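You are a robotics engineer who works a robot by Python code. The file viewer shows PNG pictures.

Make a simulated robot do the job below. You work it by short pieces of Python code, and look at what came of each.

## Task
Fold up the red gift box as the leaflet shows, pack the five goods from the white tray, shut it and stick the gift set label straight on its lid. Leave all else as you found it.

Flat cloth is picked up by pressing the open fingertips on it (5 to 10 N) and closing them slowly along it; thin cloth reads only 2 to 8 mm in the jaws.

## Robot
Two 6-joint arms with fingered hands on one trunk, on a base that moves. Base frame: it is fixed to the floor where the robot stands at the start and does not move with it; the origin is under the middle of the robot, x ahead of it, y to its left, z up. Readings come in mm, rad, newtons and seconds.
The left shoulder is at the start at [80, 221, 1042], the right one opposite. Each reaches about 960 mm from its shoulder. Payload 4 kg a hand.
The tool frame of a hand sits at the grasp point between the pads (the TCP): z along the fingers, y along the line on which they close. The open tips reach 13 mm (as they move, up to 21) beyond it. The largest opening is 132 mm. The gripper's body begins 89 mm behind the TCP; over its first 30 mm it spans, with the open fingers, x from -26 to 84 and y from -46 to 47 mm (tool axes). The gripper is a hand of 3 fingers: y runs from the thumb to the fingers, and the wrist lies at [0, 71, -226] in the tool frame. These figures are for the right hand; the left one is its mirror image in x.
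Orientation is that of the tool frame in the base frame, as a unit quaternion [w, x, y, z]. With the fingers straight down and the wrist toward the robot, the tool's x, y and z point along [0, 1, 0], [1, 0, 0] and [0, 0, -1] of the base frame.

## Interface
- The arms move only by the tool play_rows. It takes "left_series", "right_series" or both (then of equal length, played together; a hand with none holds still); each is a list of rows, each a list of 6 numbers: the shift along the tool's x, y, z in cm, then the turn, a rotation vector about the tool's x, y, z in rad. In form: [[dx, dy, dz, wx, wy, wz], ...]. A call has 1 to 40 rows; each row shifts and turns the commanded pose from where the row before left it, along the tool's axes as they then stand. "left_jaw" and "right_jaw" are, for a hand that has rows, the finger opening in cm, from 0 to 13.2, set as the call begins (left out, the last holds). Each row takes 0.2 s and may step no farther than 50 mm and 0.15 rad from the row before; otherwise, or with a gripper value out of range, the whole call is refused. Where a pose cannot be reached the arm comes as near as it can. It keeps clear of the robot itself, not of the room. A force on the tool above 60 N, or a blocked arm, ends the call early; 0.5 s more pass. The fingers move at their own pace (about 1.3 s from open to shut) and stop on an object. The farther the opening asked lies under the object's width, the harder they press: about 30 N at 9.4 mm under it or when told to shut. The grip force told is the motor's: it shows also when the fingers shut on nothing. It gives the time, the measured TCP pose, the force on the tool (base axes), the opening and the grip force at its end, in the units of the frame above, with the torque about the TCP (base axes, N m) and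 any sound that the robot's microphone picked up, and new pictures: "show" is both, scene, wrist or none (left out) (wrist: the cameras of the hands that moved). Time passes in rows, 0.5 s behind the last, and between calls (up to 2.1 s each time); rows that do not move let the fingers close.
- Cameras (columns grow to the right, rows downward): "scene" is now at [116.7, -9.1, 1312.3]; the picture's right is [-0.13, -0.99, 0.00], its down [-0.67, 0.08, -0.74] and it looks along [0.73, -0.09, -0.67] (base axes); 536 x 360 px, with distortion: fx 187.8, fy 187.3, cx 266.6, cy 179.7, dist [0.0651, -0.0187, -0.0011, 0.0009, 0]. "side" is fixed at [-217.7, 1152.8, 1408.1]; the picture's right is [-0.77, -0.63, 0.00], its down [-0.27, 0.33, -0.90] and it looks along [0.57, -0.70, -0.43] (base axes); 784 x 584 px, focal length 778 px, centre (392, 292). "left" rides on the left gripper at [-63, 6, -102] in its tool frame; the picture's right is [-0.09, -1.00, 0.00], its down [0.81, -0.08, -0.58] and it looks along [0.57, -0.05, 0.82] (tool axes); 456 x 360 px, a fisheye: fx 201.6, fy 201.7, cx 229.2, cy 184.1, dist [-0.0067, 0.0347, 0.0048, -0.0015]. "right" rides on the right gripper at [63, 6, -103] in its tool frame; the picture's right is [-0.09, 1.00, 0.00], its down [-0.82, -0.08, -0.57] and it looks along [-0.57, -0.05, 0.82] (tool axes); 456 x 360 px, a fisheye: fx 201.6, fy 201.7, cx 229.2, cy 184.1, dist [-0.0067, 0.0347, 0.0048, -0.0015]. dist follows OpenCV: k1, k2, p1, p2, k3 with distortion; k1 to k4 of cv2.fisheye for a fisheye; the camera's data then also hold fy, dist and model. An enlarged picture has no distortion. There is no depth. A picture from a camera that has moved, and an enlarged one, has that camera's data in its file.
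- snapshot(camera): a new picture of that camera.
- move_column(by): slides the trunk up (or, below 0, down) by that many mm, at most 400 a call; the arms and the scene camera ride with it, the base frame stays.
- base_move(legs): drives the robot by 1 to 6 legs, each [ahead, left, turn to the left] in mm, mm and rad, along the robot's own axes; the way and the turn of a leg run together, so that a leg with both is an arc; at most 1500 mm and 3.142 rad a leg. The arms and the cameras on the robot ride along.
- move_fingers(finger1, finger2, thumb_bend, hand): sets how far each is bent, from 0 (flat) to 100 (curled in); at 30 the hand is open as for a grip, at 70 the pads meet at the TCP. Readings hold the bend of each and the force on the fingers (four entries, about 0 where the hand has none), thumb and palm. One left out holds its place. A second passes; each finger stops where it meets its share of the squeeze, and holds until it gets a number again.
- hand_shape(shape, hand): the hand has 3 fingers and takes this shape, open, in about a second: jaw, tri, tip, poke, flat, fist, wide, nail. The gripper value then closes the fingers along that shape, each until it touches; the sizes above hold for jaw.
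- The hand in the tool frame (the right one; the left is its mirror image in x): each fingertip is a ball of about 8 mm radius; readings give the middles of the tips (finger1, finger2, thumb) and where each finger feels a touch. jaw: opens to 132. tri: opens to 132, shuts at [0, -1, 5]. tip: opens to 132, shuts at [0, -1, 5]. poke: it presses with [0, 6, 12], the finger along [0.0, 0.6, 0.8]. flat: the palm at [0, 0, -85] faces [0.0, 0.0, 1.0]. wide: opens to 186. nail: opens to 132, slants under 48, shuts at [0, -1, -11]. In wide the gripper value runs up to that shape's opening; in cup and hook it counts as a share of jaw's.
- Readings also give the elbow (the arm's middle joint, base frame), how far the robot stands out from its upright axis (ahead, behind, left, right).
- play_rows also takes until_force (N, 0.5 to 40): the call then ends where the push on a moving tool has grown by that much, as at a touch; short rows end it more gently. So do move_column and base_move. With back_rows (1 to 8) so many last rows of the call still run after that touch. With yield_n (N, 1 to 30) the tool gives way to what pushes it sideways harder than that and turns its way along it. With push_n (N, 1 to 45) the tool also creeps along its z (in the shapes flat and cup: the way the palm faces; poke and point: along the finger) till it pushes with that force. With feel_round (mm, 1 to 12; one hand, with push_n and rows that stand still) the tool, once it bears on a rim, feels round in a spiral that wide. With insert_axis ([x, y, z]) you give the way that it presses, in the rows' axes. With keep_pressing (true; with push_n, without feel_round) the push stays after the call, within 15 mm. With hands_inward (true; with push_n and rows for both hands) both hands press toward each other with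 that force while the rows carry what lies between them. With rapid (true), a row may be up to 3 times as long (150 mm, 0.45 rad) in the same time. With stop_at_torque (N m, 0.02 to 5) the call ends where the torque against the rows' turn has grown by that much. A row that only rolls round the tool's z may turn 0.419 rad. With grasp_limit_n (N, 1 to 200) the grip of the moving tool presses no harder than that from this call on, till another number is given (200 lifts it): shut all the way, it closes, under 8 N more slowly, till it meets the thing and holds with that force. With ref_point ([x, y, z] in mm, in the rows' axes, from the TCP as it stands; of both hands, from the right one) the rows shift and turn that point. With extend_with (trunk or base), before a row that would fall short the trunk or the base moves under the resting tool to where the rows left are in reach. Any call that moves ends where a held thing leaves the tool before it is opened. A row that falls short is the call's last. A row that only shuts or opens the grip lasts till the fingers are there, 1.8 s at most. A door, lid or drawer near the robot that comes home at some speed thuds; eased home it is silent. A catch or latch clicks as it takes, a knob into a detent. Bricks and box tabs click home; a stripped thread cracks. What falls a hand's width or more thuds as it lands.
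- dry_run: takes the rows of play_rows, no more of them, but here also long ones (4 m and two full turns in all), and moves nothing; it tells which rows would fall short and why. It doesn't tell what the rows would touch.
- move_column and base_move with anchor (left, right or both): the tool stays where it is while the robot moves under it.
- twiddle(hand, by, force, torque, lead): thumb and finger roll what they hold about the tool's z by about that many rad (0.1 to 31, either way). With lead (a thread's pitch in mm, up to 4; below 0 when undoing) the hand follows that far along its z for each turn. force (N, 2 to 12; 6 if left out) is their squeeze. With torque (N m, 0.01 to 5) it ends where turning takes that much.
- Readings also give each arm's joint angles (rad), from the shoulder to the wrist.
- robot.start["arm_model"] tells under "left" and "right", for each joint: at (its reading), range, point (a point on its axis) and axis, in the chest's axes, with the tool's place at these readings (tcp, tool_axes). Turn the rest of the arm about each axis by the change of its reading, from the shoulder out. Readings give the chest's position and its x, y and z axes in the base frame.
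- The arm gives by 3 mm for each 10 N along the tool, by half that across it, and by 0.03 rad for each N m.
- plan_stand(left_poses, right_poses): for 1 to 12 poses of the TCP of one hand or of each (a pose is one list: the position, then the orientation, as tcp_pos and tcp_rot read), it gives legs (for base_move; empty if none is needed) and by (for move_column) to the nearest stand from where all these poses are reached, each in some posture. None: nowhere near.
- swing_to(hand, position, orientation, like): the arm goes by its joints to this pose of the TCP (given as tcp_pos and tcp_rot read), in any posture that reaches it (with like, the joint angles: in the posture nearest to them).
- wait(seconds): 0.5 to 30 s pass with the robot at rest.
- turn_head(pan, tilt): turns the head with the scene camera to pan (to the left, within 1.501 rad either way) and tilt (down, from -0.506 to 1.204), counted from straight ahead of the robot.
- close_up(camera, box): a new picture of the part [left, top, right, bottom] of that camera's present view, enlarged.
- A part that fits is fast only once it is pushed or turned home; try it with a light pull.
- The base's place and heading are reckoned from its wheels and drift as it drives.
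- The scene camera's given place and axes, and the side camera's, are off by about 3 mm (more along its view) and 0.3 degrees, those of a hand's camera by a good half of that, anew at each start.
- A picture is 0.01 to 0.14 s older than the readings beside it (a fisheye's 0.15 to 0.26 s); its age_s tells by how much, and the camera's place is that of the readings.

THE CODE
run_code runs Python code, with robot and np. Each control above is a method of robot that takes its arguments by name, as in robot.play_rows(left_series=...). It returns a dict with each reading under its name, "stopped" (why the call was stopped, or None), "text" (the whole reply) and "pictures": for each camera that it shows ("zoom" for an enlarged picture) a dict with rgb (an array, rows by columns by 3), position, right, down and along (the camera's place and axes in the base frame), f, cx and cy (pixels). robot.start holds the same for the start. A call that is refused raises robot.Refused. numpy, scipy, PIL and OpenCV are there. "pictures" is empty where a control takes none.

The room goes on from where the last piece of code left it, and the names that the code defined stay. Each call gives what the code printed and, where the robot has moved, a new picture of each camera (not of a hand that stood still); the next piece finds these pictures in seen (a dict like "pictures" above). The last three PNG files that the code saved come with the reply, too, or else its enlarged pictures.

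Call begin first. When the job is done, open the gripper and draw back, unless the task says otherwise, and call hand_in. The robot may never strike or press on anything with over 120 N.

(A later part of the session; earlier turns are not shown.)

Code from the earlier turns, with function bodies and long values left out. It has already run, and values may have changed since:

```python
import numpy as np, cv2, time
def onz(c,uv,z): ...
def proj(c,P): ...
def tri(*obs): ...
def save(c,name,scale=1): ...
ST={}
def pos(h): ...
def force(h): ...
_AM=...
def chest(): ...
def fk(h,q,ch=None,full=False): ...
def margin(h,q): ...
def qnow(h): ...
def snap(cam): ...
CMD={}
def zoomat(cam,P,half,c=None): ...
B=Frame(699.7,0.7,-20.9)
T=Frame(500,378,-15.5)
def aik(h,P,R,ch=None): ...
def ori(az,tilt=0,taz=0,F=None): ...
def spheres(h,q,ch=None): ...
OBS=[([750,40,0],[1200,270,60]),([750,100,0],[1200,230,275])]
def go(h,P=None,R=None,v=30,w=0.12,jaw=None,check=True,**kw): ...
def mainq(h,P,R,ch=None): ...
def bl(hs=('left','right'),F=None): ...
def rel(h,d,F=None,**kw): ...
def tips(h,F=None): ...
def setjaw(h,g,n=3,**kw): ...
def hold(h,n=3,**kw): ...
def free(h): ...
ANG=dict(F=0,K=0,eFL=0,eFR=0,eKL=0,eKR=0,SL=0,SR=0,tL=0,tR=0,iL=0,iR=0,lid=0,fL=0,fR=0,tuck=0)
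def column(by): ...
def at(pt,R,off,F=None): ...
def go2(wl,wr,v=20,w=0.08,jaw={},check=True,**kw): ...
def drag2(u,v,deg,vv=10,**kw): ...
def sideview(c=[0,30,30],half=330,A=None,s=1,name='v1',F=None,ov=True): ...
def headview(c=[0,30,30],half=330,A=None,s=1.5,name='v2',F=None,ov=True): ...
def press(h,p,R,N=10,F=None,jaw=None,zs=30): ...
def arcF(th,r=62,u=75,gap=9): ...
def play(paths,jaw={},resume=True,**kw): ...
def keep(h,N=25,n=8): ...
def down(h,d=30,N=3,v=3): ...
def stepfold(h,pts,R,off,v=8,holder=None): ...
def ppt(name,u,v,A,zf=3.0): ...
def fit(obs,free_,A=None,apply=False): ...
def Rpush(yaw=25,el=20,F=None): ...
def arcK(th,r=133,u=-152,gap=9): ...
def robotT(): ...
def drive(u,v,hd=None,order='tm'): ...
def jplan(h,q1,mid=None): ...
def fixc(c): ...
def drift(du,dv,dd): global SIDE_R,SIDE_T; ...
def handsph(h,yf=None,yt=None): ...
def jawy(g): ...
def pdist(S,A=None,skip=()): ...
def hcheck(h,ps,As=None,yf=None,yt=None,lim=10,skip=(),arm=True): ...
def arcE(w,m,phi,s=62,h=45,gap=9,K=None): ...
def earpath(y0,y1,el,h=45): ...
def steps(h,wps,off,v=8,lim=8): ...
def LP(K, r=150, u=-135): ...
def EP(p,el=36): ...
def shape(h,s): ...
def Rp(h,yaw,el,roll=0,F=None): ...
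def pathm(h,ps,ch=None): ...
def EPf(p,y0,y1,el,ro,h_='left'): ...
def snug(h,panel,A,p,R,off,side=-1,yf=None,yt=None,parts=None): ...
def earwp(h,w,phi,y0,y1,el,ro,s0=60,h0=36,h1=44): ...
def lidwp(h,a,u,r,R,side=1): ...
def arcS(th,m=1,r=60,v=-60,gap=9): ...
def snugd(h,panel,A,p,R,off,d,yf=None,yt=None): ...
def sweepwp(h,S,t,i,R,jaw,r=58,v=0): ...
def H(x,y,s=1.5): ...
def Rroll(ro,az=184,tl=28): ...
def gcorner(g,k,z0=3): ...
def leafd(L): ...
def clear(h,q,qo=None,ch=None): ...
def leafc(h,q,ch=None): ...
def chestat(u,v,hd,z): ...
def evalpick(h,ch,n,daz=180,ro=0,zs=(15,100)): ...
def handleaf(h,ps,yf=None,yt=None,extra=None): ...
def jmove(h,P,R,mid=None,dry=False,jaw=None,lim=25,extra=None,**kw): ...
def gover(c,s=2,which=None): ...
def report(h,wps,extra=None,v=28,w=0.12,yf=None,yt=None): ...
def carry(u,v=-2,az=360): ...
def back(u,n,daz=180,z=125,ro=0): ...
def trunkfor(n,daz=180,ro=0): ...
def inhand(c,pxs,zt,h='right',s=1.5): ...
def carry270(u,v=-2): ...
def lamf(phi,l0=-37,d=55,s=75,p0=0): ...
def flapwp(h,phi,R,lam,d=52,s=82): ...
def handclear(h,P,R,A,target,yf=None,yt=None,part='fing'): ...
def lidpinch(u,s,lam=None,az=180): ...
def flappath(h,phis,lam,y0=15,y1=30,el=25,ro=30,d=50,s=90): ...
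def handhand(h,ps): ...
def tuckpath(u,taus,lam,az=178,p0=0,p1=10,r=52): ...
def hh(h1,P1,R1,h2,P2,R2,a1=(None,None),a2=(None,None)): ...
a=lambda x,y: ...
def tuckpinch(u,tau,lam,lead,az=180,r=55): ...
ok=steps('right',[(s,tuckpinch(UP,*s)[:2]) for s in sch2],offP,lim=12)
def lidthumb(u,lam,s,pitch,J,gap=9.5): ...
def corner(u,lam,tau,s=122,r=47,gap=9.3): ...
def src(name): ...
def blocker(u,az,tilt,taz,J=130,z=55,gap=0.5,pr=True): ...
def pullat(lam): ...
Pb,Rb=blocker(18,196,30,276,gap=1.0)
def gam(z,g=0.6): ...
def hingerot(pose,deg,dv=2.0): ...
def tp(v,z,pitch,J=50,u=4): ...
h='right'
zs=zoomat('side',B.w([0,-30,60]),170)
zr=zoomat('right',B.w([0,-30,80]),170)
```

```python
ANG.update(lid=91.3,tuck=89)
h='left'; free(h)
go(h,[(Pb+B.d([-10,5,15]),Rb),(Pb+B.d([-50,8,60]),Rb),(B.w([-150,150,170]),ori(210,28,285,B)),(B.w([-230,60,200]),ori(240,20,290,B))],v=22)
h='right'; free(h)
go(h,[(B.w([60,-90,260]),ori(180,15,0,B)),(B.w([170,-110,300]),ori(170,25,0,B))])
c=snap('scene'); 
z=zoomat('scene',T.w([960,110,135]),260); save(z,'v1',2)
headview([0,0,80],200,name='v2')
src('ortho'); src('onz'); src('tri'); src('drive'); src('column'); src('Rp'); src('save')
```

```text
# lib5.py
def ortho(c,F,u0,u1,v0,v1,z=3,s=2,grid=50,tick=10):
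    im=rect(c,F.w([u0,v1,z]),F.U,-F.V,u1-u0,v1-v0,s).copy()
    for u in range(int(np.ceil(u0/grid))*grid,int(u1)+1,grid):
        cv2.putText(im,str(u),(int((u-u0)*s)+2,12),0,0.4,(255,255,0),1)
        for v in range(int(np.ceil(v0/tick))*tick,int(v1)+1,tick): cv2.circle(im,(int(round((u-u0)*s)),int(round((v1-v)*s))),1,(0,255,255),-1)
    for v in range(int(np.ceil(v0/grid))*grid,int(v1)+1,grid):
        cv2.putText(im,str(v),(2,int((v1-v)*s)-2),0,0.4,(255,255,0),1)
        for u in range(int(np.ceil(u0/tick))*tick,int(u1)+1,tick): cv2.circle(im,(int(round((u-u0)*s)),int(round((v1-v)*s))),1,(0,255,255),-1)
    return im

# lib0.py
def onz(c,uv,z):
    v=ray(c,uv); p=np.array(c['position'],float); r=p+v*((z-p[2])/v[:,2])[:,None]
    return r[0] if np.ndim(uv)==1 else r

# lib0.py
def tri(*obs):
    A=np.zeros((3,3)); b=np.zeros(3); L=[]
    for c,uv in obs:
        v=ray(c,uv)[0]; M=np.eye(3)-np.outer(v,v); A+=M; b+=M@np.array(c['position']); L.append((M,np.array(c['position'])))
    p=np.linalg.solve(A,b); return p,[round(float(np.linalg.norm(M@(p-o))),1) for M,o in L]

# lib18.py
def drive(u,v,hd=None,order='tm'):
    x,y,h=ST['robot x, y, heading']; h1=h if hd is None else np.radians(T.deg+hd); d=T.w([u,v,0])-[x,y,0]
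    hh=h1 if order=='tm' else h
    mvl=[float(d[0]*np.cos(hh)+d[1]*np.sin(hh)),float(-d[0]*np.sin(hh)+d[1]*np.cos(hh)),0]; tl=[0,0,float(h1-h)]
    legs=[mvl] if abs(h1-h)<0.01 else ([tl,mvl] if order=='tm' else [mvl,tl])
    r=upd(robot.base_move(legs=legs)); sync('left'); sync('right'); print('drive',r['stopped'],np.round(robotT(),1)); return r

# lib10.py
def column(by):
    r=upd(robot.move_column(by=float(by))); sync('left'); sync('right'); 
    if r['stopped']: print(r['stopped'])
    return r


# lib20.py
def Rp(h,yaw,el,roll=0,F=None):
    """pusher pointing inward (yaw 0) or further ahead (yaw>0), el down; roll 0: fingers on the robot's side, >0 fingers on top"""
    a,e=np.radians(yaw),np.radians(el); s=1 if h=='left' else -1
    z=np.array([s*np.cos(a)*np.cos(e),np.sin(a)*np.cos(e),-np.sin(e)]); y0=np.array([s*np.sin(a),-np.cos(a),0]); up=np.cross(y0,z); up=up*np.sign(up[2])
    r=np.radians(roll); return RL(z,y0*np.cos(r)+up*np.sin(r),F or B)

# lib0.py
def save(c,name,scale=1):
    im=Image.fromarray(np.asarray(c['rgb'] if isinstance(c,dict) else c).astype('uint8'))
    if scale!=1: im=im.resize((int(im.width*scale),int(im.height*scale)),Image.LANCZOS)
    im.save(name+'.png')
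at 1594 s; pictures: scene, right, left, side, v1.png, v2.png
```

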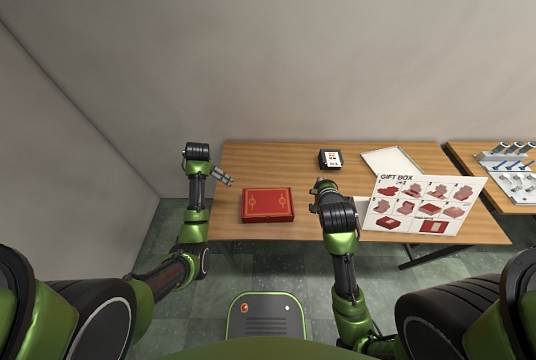

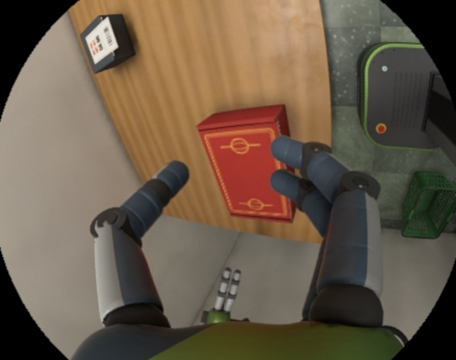

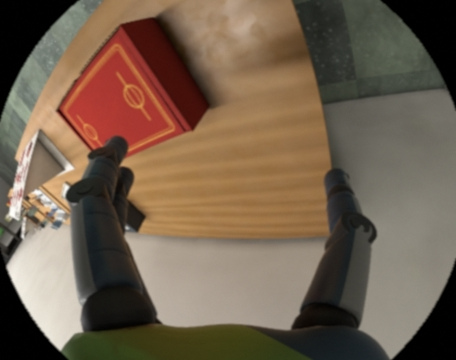

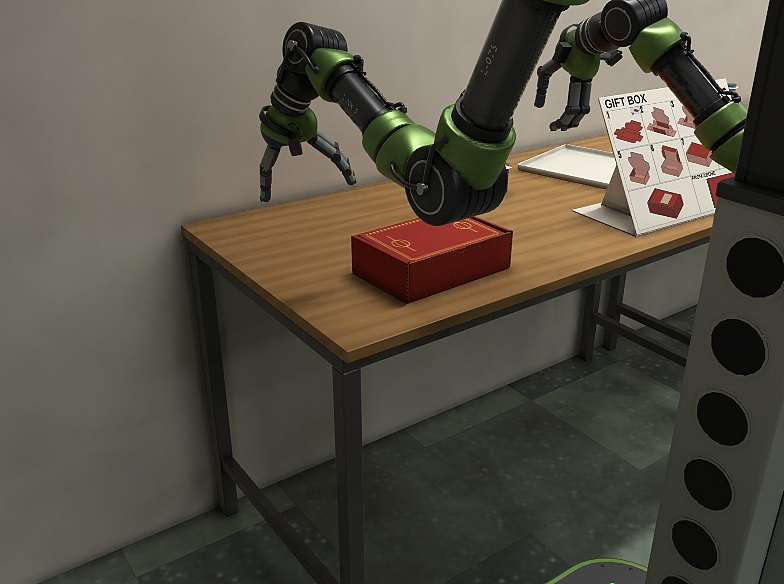

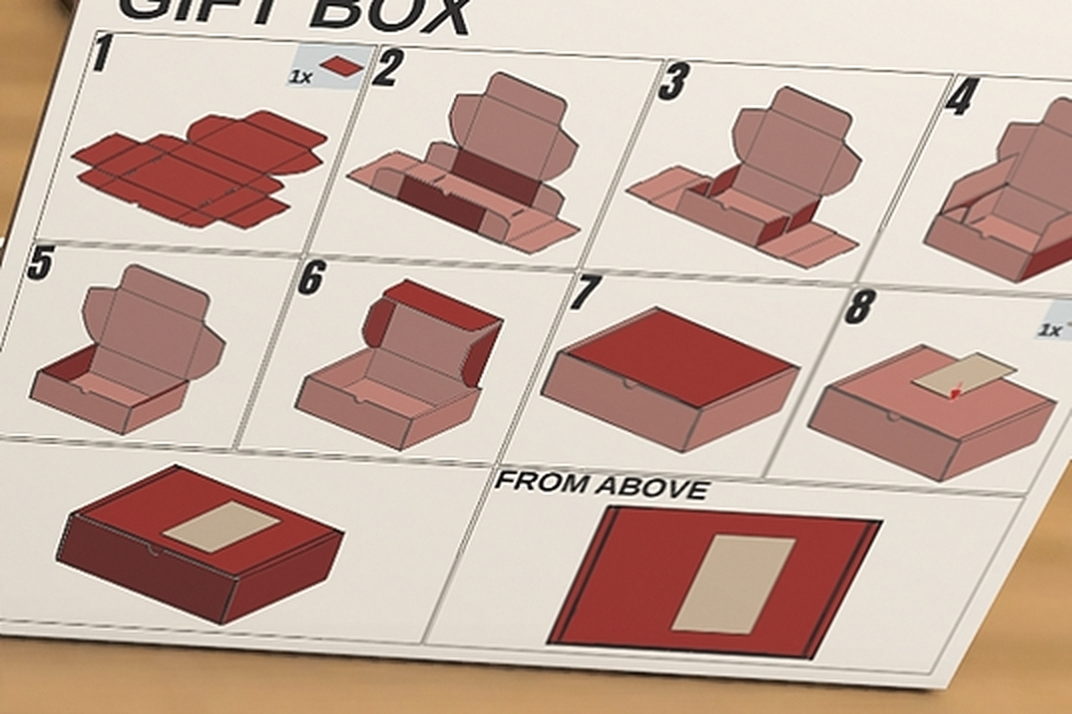

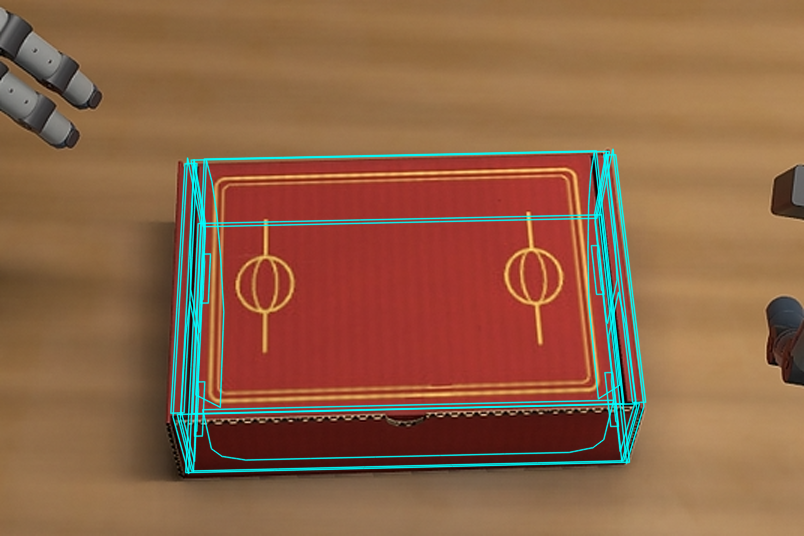

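```python
Hm=cv2.getPerspectiveTransform(np.float32([[609,506],[883,520],[812,660],[547,643]]),np.float32([[-128.5,83.5],[128.5,83.5],[128.5,-83.5],[-128.5,-83.5]]))
Lq=cv2.perspectiveTransform(np.float32([[[714,535],[796,539],[752,635],[672,630]]]),Hm)[0]; print(Lq.round(1),Lq.mean(0))
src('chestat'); print(_AM['right']['rng'].round(2)); print(OBS); print(robotT(), T.l(chest()[0]), T.l(fk('right',qnow('right'),None,True)[2][1]))
h='right'
for (u,v,z) in [(295,-406,1450),(330,-330,1450),(330,-330,1350),(330,-280,1400),(380,-300,1400),(330,-250,1300),(330,-330,1250)]:
    ch=chestat(u,v,0,z); print(u,v,z)
    for nm,P,R in [('pick72',T.w([677,412,75]),ori(176,72,-4)),('pick60',T.w([677,412,75]),ori(176,60,-4)),('up',T.w([680,440,170]),ori(176,60,-4)),('lay45',B.w([19,-42,100]),ori(180,45,0,B)),('lay65',B.w([19,-42,115]),ori(180,65,0,B))]:
        if not aik(h,P,R,ch): print('   ',nm,'no'); continue
        q=mainq(h,P,R,ch); print('   ',nm,q.round(2),'m %.2f'%margin(h,q),'room %.0f'%clear(h,q,qnow('left'),ch)[1])
```

```text
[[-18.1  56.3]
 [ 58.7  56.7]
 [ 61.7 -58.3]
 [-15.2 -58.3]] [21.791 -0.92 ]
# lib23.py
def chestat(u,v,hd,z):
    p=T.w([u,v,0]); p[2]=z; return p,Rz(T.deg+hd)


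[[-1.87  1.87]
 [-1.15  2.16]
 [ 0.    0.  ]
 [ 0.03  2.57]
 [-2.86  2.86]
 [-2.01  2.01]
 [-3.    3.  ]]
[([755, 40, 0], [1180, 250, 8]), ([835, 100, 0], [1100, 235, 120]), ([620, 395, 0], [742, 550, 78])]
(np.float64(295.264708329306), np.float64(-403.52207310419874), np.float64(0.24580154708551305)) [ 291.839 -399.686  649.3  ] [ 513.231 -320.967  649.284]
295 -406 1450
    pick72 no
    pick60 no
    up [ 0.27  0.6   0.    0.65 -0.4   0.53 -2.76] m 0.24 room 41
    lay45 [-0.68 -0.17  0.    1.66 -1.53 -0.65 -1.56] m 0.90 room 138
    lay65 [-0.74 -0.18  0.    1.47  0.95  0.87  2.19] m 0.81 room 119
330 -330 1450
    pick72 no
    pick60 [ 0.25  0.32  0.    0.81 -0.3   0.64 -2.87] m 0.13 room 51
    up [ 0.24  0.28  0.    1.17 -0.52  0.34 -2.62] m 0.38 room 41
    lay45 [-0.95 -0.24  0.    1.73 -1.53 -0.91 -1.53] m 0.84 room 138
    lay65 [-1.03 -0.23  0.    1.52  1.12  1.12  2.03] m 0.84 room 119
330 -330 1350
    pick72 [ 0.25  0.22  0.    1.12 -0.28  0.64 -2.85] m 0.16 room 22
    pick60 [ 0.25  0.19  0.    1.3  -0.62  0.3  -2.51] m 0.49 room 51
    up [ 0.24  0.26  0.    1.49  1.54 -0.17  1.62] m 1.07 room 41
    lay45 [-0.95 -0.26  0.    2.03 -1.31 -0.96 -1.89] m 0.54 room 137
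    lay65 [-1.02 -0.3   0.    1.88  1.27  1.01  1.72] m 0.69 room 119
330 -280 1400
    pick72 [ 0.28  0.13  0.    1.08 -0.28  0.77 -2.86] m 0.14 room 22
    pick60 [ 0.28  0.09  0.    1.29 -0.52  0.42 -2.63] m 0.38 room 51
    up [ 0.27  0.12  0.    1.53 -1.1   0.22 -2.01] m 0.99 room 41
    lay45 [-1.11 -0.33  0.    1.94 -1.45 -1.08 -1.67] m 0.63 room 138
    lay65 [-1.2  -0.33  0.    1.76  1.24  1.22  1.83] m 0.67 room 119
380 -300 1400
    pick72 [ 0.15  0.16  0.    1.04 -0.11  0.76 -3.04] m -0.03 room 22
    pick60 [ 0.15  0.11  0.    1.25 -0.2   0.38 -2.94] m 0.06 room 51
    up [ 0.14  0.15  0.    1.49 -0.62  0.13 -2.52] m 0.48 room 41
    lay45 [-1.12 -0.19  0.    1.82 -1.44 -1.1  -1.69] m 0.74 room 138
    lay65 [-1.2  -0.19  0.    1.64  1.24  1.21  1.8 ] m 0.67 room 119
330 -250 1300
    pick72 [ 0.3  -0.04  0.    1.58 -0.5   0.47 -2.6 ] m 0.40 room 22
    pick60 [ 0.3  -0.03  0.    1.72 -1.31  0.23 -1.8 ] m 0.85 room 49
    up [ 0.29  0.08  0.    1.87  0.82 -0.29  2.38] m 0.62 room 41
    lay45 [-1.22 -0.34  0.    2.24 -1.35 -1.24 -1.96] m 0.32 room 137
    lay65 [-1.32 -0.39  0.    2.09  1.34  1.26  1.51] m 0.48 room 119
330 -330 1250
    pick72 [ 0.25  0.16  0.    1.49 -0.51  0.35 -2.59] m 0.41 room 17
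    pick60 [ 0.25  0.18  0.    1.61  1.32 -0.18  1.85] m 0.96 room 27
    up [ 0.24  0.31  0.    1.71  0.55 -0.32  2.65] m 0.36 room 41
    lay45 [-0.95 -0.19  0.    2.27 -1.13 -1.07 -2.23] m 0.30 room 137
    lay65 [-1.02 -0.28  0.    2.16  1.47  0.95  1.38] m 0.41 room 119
at 1594 s; pictures: none, as the robot has not moved
```

```python
free('left'); go('left',[(B.w([-300,-60,330]),ori(240,20,290,B))])
free('right'); go('right',[(B.w([200,-90,370]),ori(170,25,0,B))])
ch=chestat(330,-330,0,1350)
for h in ('left','right'):
    S=spheres(h,qnow(h),ch); L=T.l(S[:,:3]); print(h,clear(h,qnow(h),None,ch),'lowest',(L[:,2]-S[:,3]).min().round())
drive(330,-330); column(-100)
bl(F=T); print(chest()[0])
z=zoomat('scene',T.w([680,460,75]),120); save(z,'v1',2)
z=zoomat('side',T.w([680,460,60]),100); save(z,'v2')
```

```text
Traceback (most recent call last):
  File "code234", line 1, in <module>
    free('left'); go('left',[(B.w([-300,-60,330]),ori(240,20,290,B))])
                  ~~^^^^^^^^^^^^^^^^^^^^^^^^^^^^^^^^^^^^^^^^^^^^^^^^^^
Exception: bad path {'e': 0.018, 'm': 0.0, 'jump': 0.09, 'arm': 303, 'room': 275, 'q': array([ 0.24,  0.27,  0.  ,  2.25, -0.22, -2.01, -2.35])}
at 1594 s; pictures: none, as the robot has not moved
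```

```python
free('left'); go('left',[(B.w([-280,-40,310]),ori(240,40,330,B))])
free('right'); go('right',[(B.w([200,-90,370]),ori(170,35,0,B))])
ch=chestat(330,-330,0,1350); ok=True
for h in ('left','right'):
    S=spheres(h,qnow(h),ch); L=T.l(S[:,:3]); c=clear(h,qnow(h),None,ch); print(h,c,'lowest',(L[:,2]-S[:,3]).min().round()); ok&=c[1]>30
if ok: drive(330,-330); column(-100)
bl(F=T); print(chest()[0])
z=zoomat('scene',T.w([680,460,75]),120); save(z,'v1',2)
z=zoomat('side',T.w([680,460,60]),100); save(z,'v2')
```

```text
Traceback (most recent call last):
  File "code235", line 2, in <module>
    free('right'); go('right',[(B.w([200,-90,370]),ori(170,35,0,B))])
                   ~~^^^^^^^^^^^^^^^^^^^^^^^^^^^^^^^^^^^^^^^^^^^^^^^^
Exception: bad path {'e': 0.121, 'm': 0.0, 'jump': 0.04, 'arm': 316, 'room': 293, 'q': array([-0.1 , -0.18,  0.  ,  2.57, -0.2 , -1.16, -2.91])}
at 1596 s; pictures: scene, left, side
```

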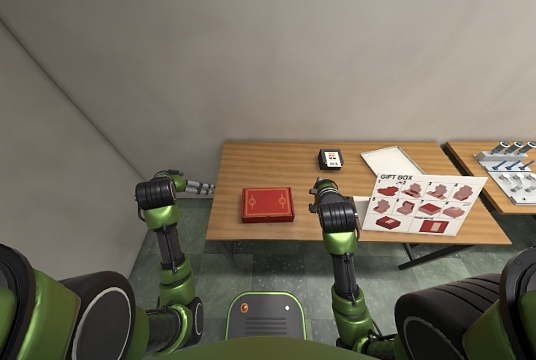

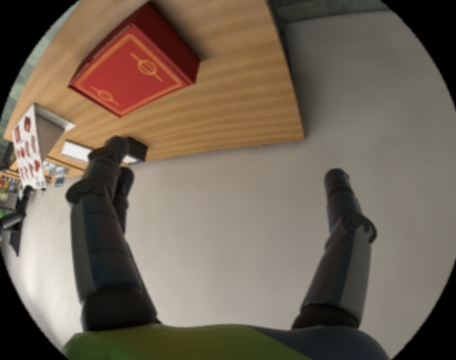

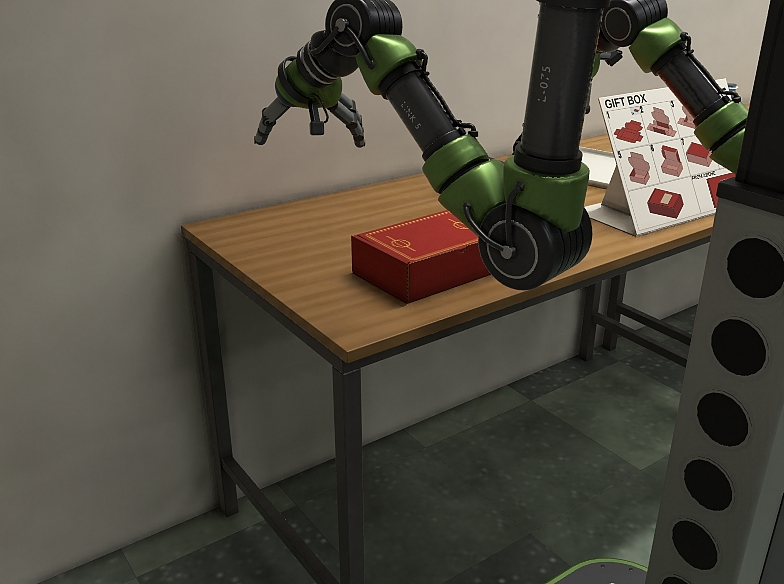

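```python
ch=chestat(330,-330,0,1350); ok=True
for h in ('left','right'):
    S=spheres(h,qnow(h),ch); L=T.l(S[:,:3]); c=clear(h,qnow(h),None,ch); print(h,c,'lowest',(L[:,2]-S[:,3]).min().round()); ok&=c[1]>30
if ok: drive(330,-330); column(-100)
bl(F=T); print(chest()[0])
z=zoomat('scene',T.w([680,460,75]),120); save(z,'v1',2)
z=zoomat('side',T.w([680,460,60]),100); save(z,'v2')
```

```text
left (np.float64(315.1371568115125), np.float64(204.7454581573619)) lowest 112.0
right (np.float64(315.1371568115125), np.float64(199.3670512738864)) lowest 115.0
drive None [ 330.3 -328.8    0.2]
left p [ 49.4 185.9 213.2] cmd [ 49.4 185.9 213.2] z [ 0.3   0.57 -0.76] y [ 0.88 -0.47  0.  ] F [ 0.7 -0.6  0.4] gap 130.5 gf 0.0 ff [0.0, 0.0, 0.0, 0.1, 0.1, 0.0] m 0.15
right p [503.  131.7 198.3] cmd [503.  131.7 198.3] z [-0.01  0.42 -0.91] y [-0.15 -0.9  -0.42] F [-0.3  0.3 -0.6] gap 50.2 gf 0.1 ff [0.1, 0.0, 0.0, 0.1, 0.0, 0.1] m 0.02
[  94.5  149.6 1351.2]
at 1599 s; pictures: scene, right, left, side, v1.png, v2.png
```

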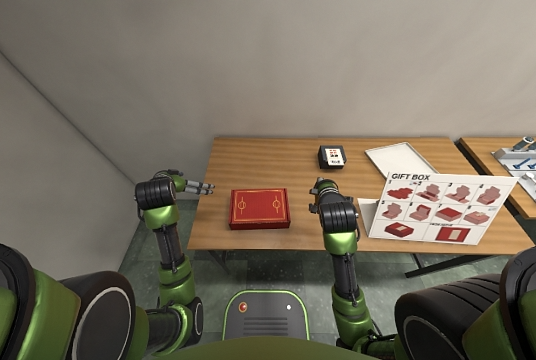

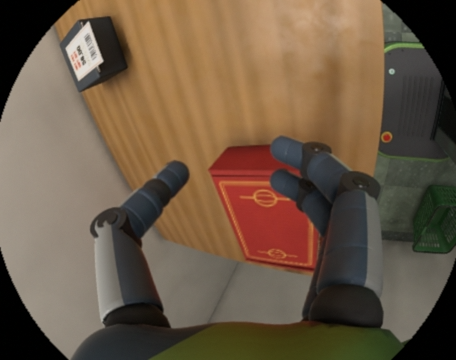

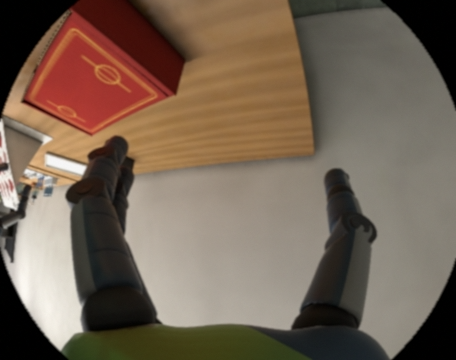

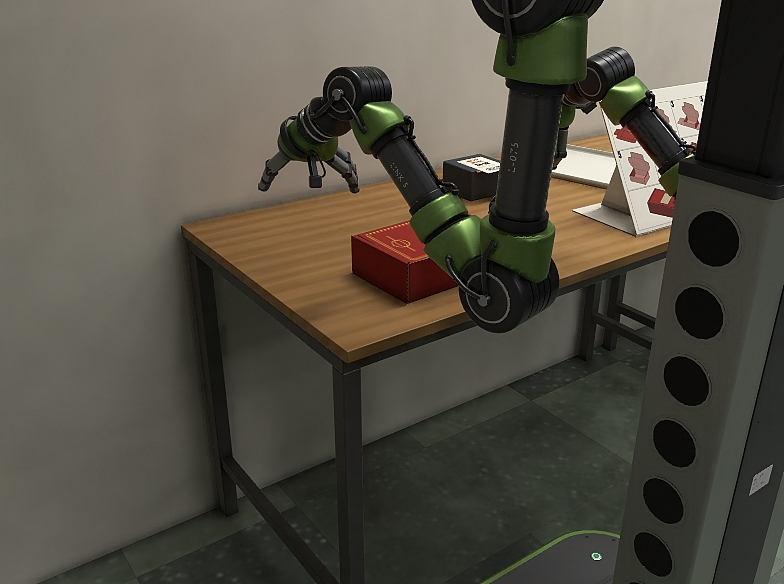

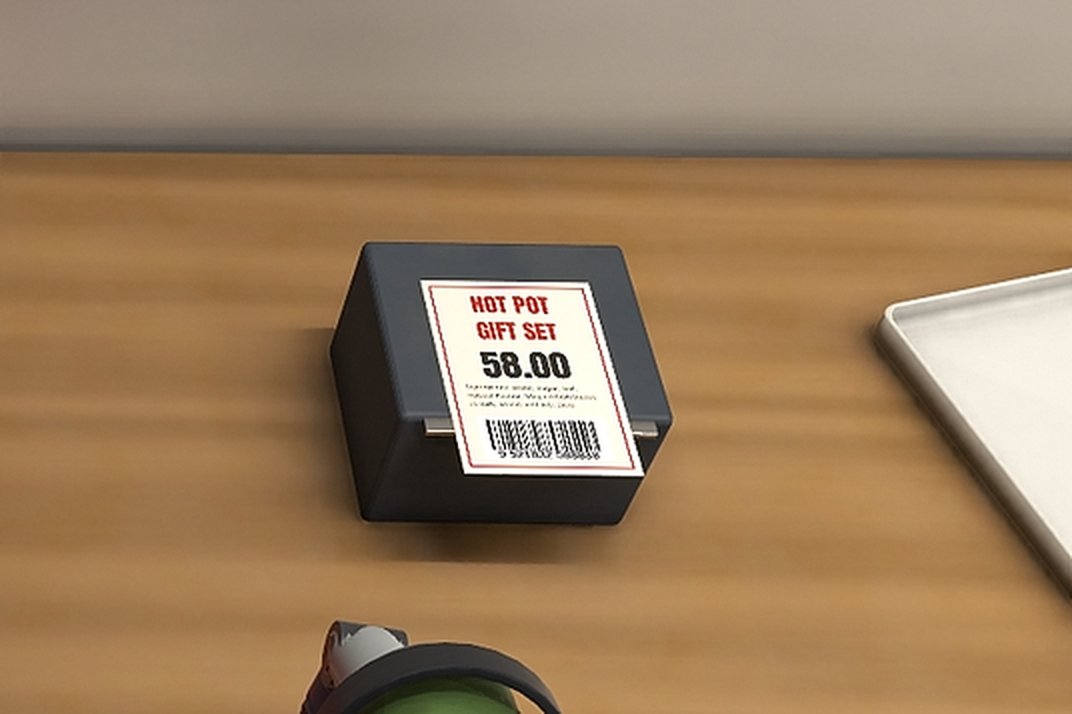

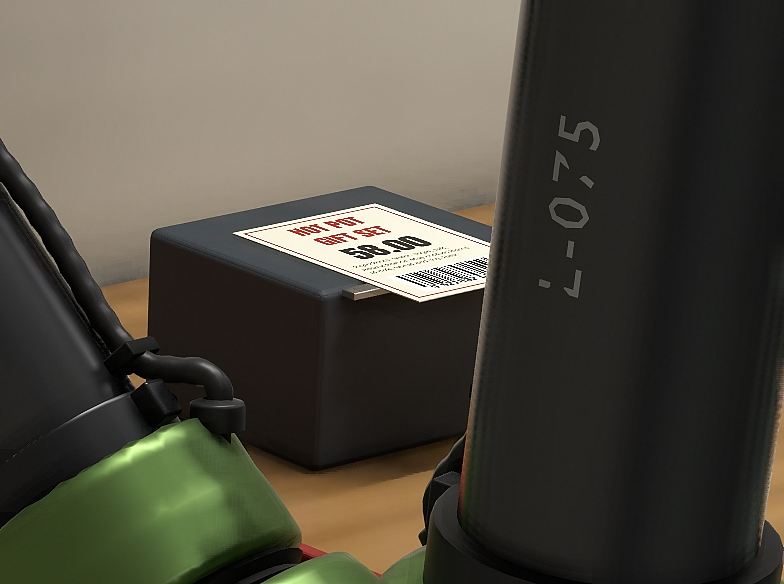

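```python
zs=z; zh=zoomat('scene',T.w([680,460,75]),120)
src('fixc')
def Hp(x,y,s=2): return ((x+0.5)/s-0.5,(y+0.5)/s-0.5)
for nm,a_,b_ in [('TL',(420,279),(232,233)),('TR',(590,281),(376,203)),('BL',(463,474),(416,302)),('barL',(425,435),(352,295))]:
    p,e=tri((fixc(zh),Hp(*a_)),(fixc(zs),b_)); print(nm,T.l(p).round(1),e)
for zz in (72,75,78):
    print(zz,[T.l(onz(fixc(zh),Hp(*a_),800+zz)).round(1)[:2].tolist() for a_ in [(420,279),(590,281),(644,476),(463,474),(425,435),(659,435)]])
h='right'
Rv=ori(178,62,-2); Pv=T.w([660,340,120])
print(qnow(h).round(2), mainq(h,Pv,Rv).round(2))
ps=jmove(h,Pv,Rv,dry=True)
```

```text
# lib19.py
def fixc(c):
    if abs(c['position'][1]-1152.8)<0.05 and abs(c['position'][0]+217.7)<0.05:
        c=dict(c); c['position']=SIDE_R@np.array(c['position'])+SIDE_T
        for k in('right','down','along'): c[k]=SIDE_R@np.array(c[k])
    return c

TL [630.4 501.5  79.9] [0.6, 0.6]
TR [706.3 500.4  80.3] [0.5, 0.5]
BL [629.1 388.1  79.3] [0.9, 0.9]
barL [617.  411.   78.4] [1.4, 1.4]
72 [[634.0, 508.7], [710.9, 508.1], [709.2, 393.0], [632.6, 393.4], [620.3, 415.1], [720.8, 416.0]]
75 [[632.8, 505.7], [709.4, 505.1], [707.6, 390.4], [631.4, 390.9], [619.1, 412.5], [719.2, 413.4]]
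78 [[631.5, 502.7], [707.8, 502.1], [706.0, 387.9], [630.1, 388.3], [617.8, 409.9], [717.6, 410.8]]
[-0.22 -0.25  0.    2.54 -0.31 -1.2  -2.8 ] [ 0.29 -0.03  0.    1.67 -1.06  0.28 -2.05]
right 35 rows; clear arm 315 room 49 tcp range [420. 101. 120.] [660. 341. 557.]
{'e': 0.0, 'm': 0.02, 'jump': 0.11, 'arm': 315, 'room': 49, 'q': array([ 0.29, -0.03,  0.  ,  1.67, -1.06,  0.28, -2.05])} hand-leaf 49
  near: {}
at 1599 s; pictures: 1660_zoom.png
```

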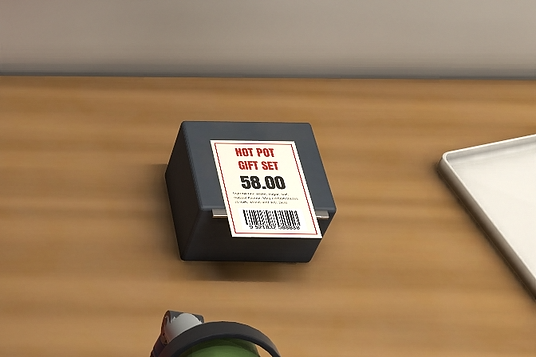

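```python
OBS[2]=([605,418,0],[735,535,80])
h='right'
jmove(h,Pv,Rv,jaw=30)
bl(h,T); print(qnow(h).round(2))
c=snap('right'); save(c,'v1',2)
r=setjaw(h,0,8,grasp_limit_n=200); print(ST[h+'_fingertips'],ST[h+'_finger forces'],ST[h+'_finger_gap'],ST[h+'_finger_force'])
z=zoomat('right',pos(h),35); save(z,'v2',1.5)
z=zoomat('side',pos(h)+np.array([30,0,-20]),100); save(z,'v3')
```

```text
right 35 rows; clear arm 315 room 49 tcp range [420. 101. 120.] [660. 341. 557.]
{'e': 0.0, 'm': 0.02, 'jump': 0.11, 'arm': 315, 'room': 49, 'q': array([ 0.29, -0.03,  0.  ,  1.67, -1.06,  0.28, -2.05])} hand-leaf 49
  near: {}
right p [659.4 341.9 120. ] cmd [660. 340. 120.] z [ 0.03  0.88 -0.47] y [-0.02 -0.47 -0.88] F [0.1 0.4 0.6] gap 29.0 gf 0.0 ff [0.0, 0.1, 0.0, 0.0, 0.1, 0.0] m 0.89
[ 0.29 -0.03  0.    1.68 -1.06  0.28 -2.05]
[[12.4, 1.1, 2.5], [-11.8, -0.4, 3.5], [0.2, 1.1, -0.1]] [0.1, 0.0, 0.0, 0.0, 0.0, 0.1] 0.0 29.9
at 1610 s; pictures: scene, right, side, v1.png, v2.png, v3.png
```

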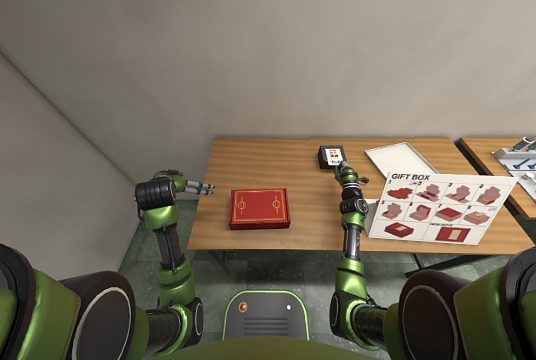

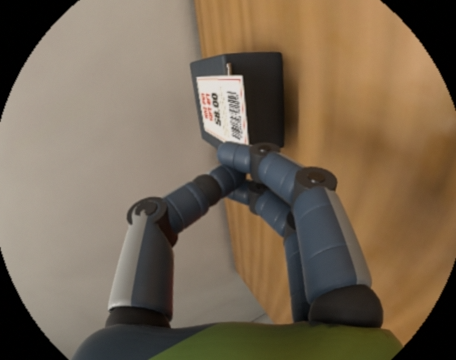

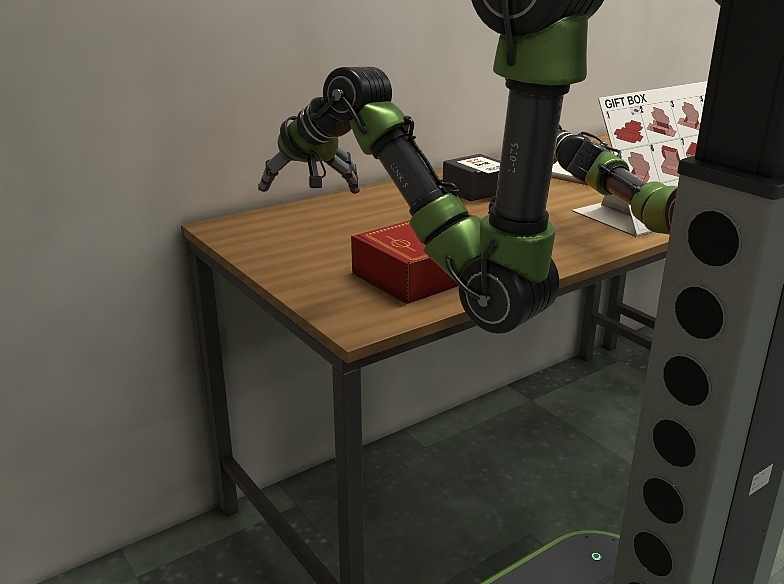

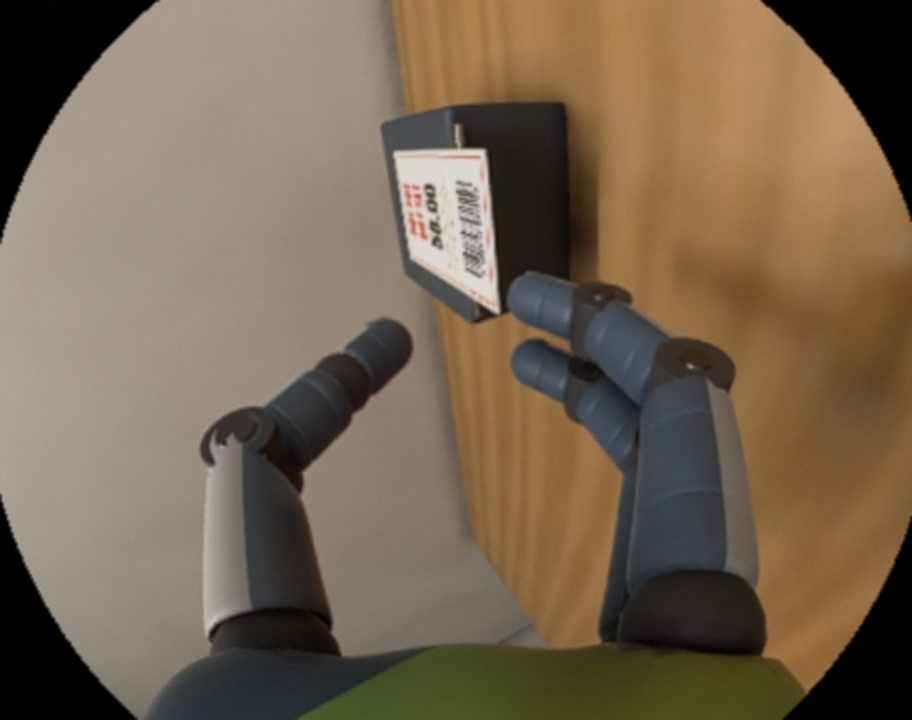

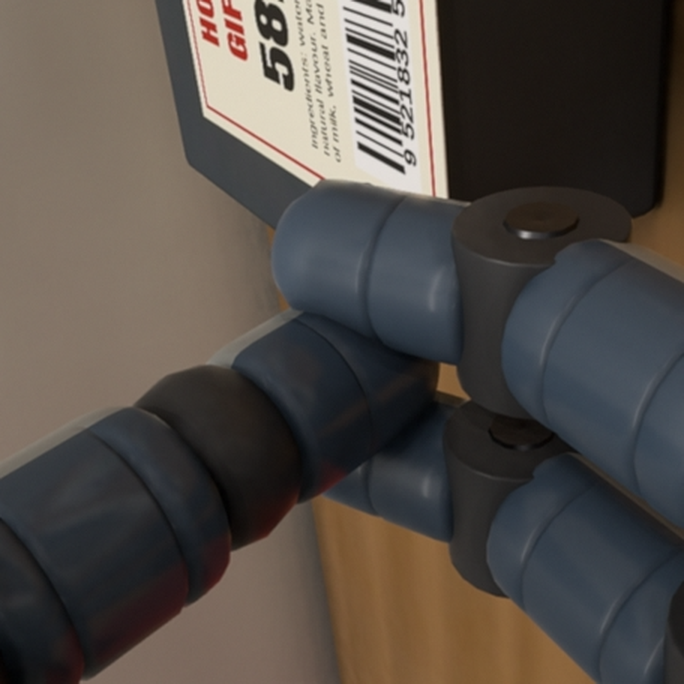

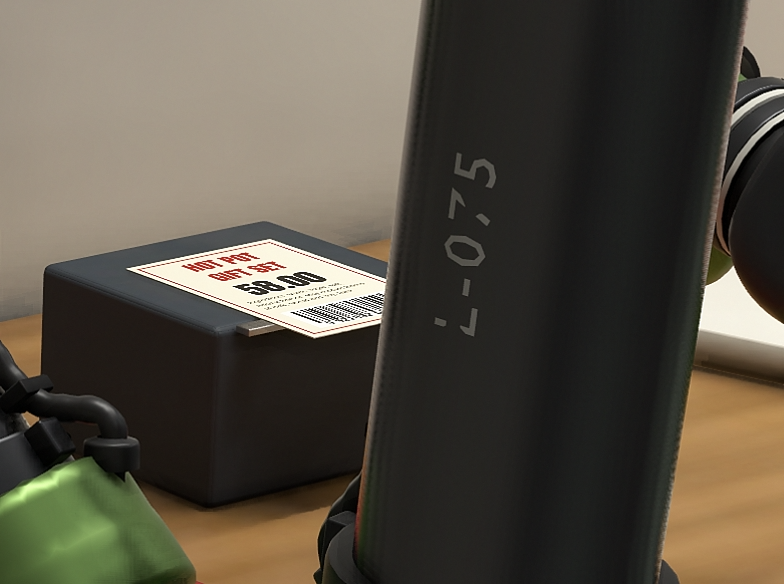

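```python
h='right'
ims=[]
for s_ in ('tip','tri'):
    setjaw(h,40,4); shape(h,s_); 
    for J in (30,16,0):
        r=setjaw(h,J,7,grasp_limit_n=8); print(s_,J,ST[h+'_fingertips'],ST[h+'_finger forces'],ST[h+'_finger_gap'],ST[h+'_finger_force'])
        if J!=16: ims.append(zoomat('right',pos(h),45)['rgb'])
save(np.vstack([np.hstack(ims[:2]),np.hstack(ims[2:])]),'v1')
setjaw(h,30,4)
```

```text
tip 30 [[12.6, 22.9, 5.1], [-11.9, 23.1, 5.4], [-0.9, -24.2, 4.3]] [0.0, 0.0, 0.0, 0.0, 0.0, 0.1] 29.3 0.0
tip 16 [[12.2, 15.9, 5.3], [-12.1, 16.2, 4.3], [-0.1, -17.0, 3.9]] [0.0, 0.0, 0.1, 0.0, 0.0, 0.1] 16.3 0.1
tip 0 [[12.4, 3.0, 5.6], [-11.7, 2.8, 4.9], [0.4, -4.9, 2.4]] [0.0, 0.0, 0.1, 0.0, 0.1, 0.1] 0.0 7.9
tri 30 [[12.0, 23.0, 5.2], [-12.1, 23.3, 6.2], [-0.8, -23.3, 4.0]] [0.0, 0.0, 0.0, 0.1, 0.0, 0.0] 29.4 0.0
tri 16 [[11.8, 15.9, 5.5], [-11.7, 15.7, 5.6], [0.1, -17.2, 4.6]] [0.0, 0.0, 0.1, 0.1, 0.1, 0.1] 16.2 0.0
tri 0 [[12.2, 3.6, 3.6], [-11.9, 2.2, 4.0], [-0.5, -4.4, 3.4]] [0.1, 0.0, 0.0, 0.0, 0.0, 0.0] 0.1 8.5
at 1632 s; pictures: scene, right, side, v1.png
```

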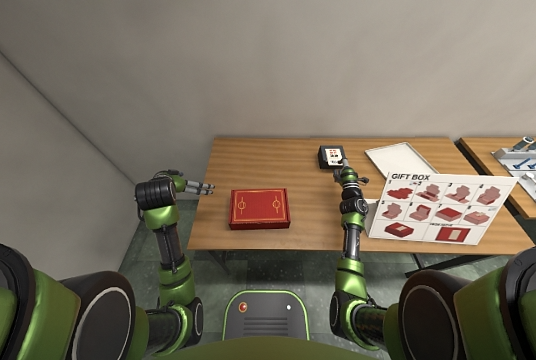

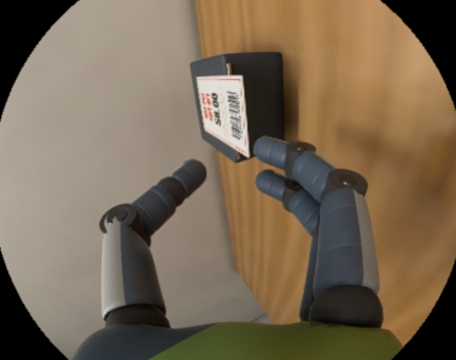

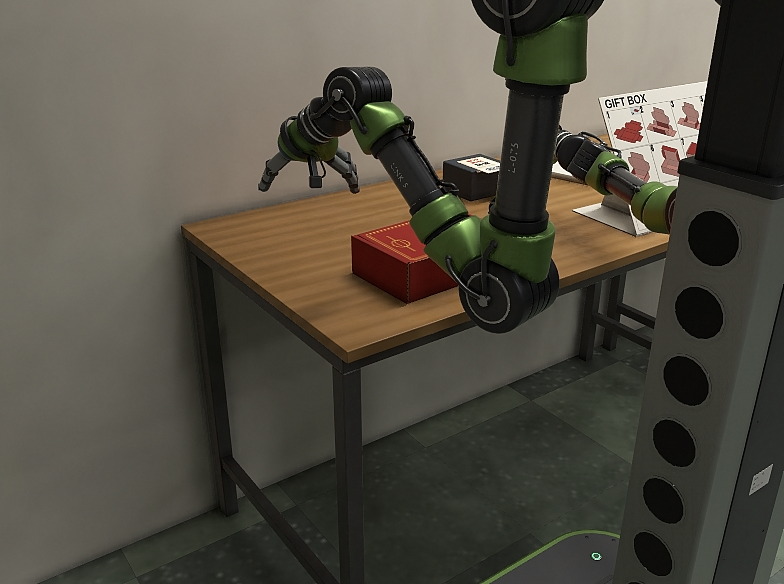

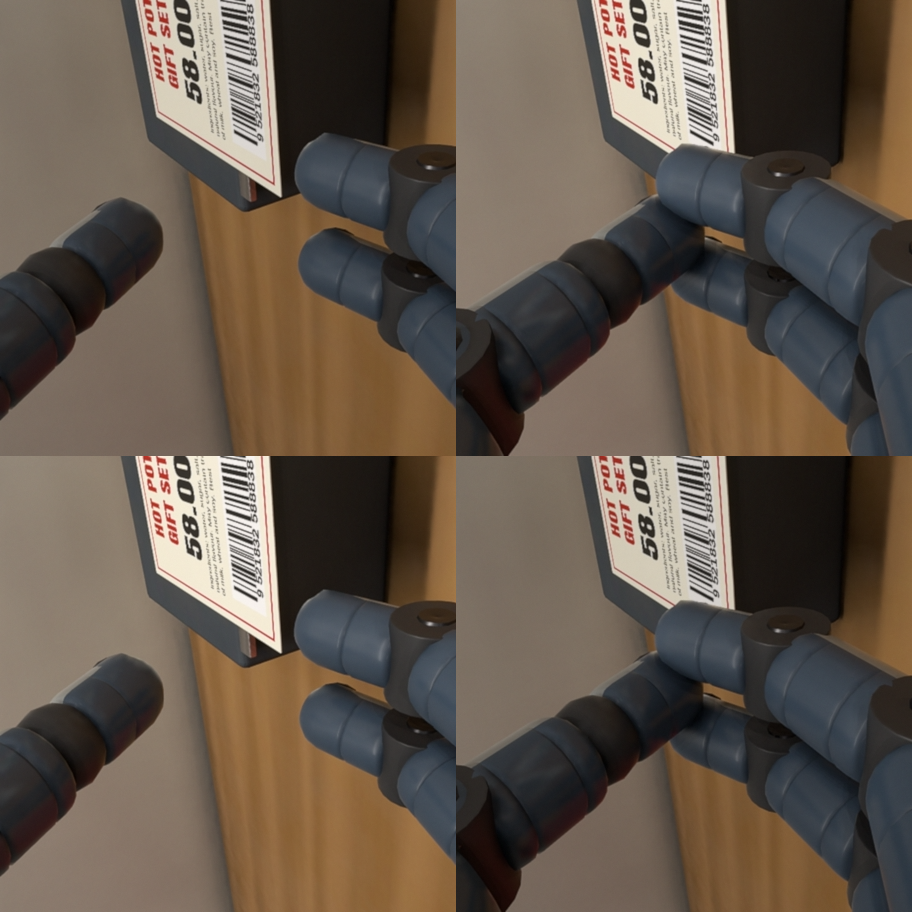

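```python
h='right'; shape(h,'jaw'); setjaw(h,26,4)
cs=fixc(snap('side')); O=np.array(cs['position'])
def occl(h,q,targets):
    S=spheres(h,q); out=[]
    for t in targets:
        d=(t-O)/np.linalg.norm(t-O); X=S[:,:3]-O; out.append((np.linalg.norm(X-np.outer(X@d,d),axis=1)-S[:,3]).min())
    return np.round(out)
tg=[T.w([668,400,80]),T.w([668,400,160]),B.w([20,0,80]),B.w([20,-50,130])]
res=[]
for u in (-100,0,100):
  for v in (150,250,350,420):
    for z_ in (150,250,350):
      for tilt in (30,50):
        P=T.w([u,v,z_]); R=ori(240,tilt,330)
        if not aik('left',P,R): continue
        q=mainq('left',P,R)
        if margin('left',q)<0.15 or q[5]>-0.3: continue
        res.append((occl('left',q,tg).min(),u,v,z_,tilt,occl('left',q,tg),q.round(2)))
res.sort(key=lambda r:-r[0])
for r in res[:6]: print(r)
cA=snap('right')
Rk=ori(179.5,70,-0.5)
free(h); print(report(h,[(T.w([668,358,95]),Rk),(T.w([668,398,80.5]),Rk)]))
```

```text
(np.float64(61.0), -100, 420, 350, 30, array([ 96.,  61., 130., 121.]), array([ 0.35,  0.85,  0.  ,  1.5 , -0.11, -1.51, -2.3 ]))
(np.float64(50.0), 0, 420, 350, 30, array([ 84.,  50., 112., 103.]), array([ 0.18,  0.79,  0.  ,  1.62, -0.24, -1.59, -2.2 ]))
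(np.float64(42.0), -100, 350, 350, 30, array([76., 42., 91., 90.]), array([ 0.4 ,  0.72,  0.  ,  1.78, -0.08, -1.65, -2.35]))
(np.float64(40.0), 100, 420, 350, 30, array([71., 40., 93., 88.]), array([-0.01,  0.77,  0.  ,  1.66, -0.37, -1.65, -2.09]))
(np.float64(38.0), -100, 420, 250, 30, array([71., 38., 85., 82.]), array([ 0.35,  0.7 ,  0.  ,  1.45, -0.12, -1.31, -2.28]))
(np.float64(37.0), -100, 420, 350, 50, array([71., 37., 82., 82.]), array([ 0.43,  0.69,  0.  ,  1.65,  0.12, -1.28, -2.17]))
  near: {}
4 {'e': 0.0, 'm': 0.36, 'jump': 0.32, 'arm': 318, 'room': 31, 'q': array([ 0.29,  0.16,  0.  ,  1.24, -0.47,  0.59, -2.64])} hand-leaf 31 good-box 999
({'e': 0.0, 'm': 0.36, 'jump': 0.32, 'arm': 318, 'room': 31, 'q': array([ 0.29,  0.16,  0.  ,  1.24, -0.47,  0.59, -2.64])}, np.float64(31.16104078737699), {'base': (np.float64(68.4290667977341), 'arm', 1), 'F': (np.float64(83.38652119898063), 'arm', 2), 'eFL': (np.float64(300.6830523754772), 'arm', 1), 'eFR': (np.float64(57.11932663261594), 'arm', 0), 'K': (np.float64(80.18639167908398), 'wrist', 1), 'eKL': (np.float64(300.68305237547736), 'arm', 1), 'eKR': (np.float64(57.11932663261577), 'arm', 0), 'lid': (np.float64(121.18955127693135), 'arm', 0), 'tuck': (np.float64(87.1659580582074), 'arm', 2), 'fL': (np.float64(314.79689638391324), 'arm', 0), 'SL': (np.float64(308.4673296238035), 'arm', 1), 'tL': (np.float64(107.18098250924749), 'arm', 0), 'iL': (np.float64(297.3465356119046), 'arm', 1), 'fR': (np.float64(56.82033563487808), 'arm', 2), 'SR': (np.float64(57.627401668259864), 'arm', 2), 'tR': (np.float64(111.56044600485453), 'arm', 0), 'iR': (np.float64(58.01956913904996), 'arm', 1), 'table': (np.float64(36.078376315801734), 'wrist', 3)}, 999)
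at 1636 s; pictures: scene, right, side
```

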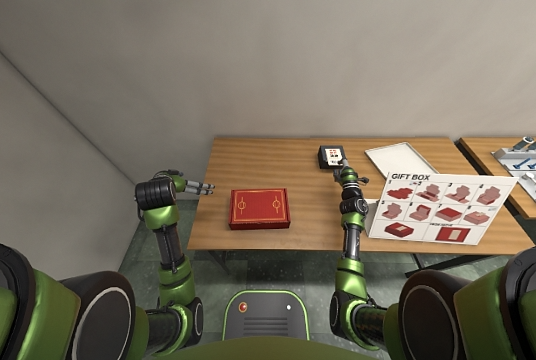

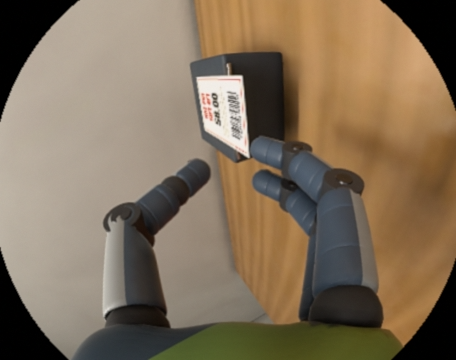

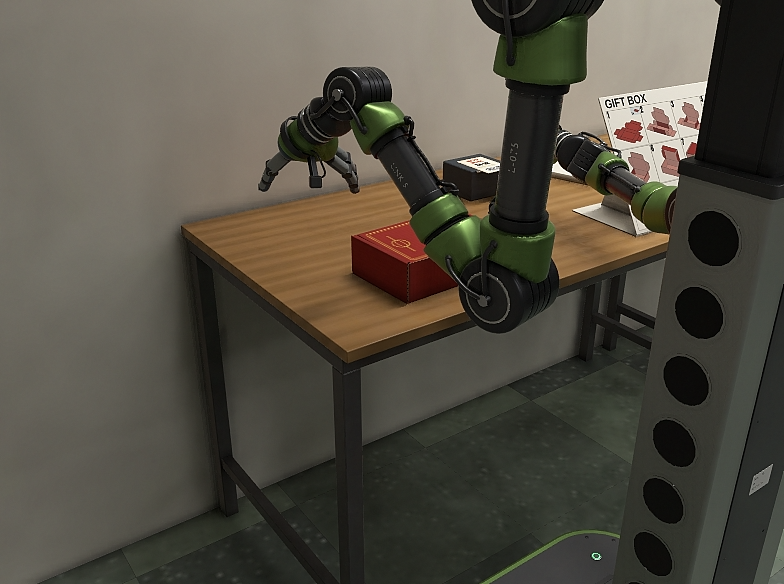

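```python
free('left'); go('left',[(T.w([-40,410,340]),ori(240,30,330))])
c=snap('scene'); z=zoomat('scene',T.w([760,150,100]),220,c)
im=cv2.resize(np.ascontiguousarray(z['rgb']).astype('uint8'),None,fx=1.5,fy=1.5)
for p in [(752,49,5),(760,200,267),(760,245,5),(1168,28,5)]:
    uv=(proj(z,T.w(p))+0.5)*1.5-0.5; cv2.circle(im,tuple(int(x) for x in uv),5,(0,255,255),1)
save(im,'v1')
h='right'; zA=zoomat('right',T.w([668,430,80]),75); save(zA,'v2',1.5)
free(h); go(h,[(T.w([664,360,95]),Rk)],v=15)
zB=zoomat('right',T.w([668,420,80]),75); save(zB,'v3',1.5); bl(h,T)
```

```text
right p [665.2 361.4  94.4] cmd [664. 360.  95.] z [ 0.    0.94 -0.35] y [-0.   -0.35 -0.94] F [-0.7 -0.2 -0.5] gap 24.7 gf 0.1 ff [0.0, 0.0, 0.1, 0.0, 0.0, 0.0] m 0.48
at 1640 s; pictures: scene, right, left, side, v1.png, v2.png, v3.png
```

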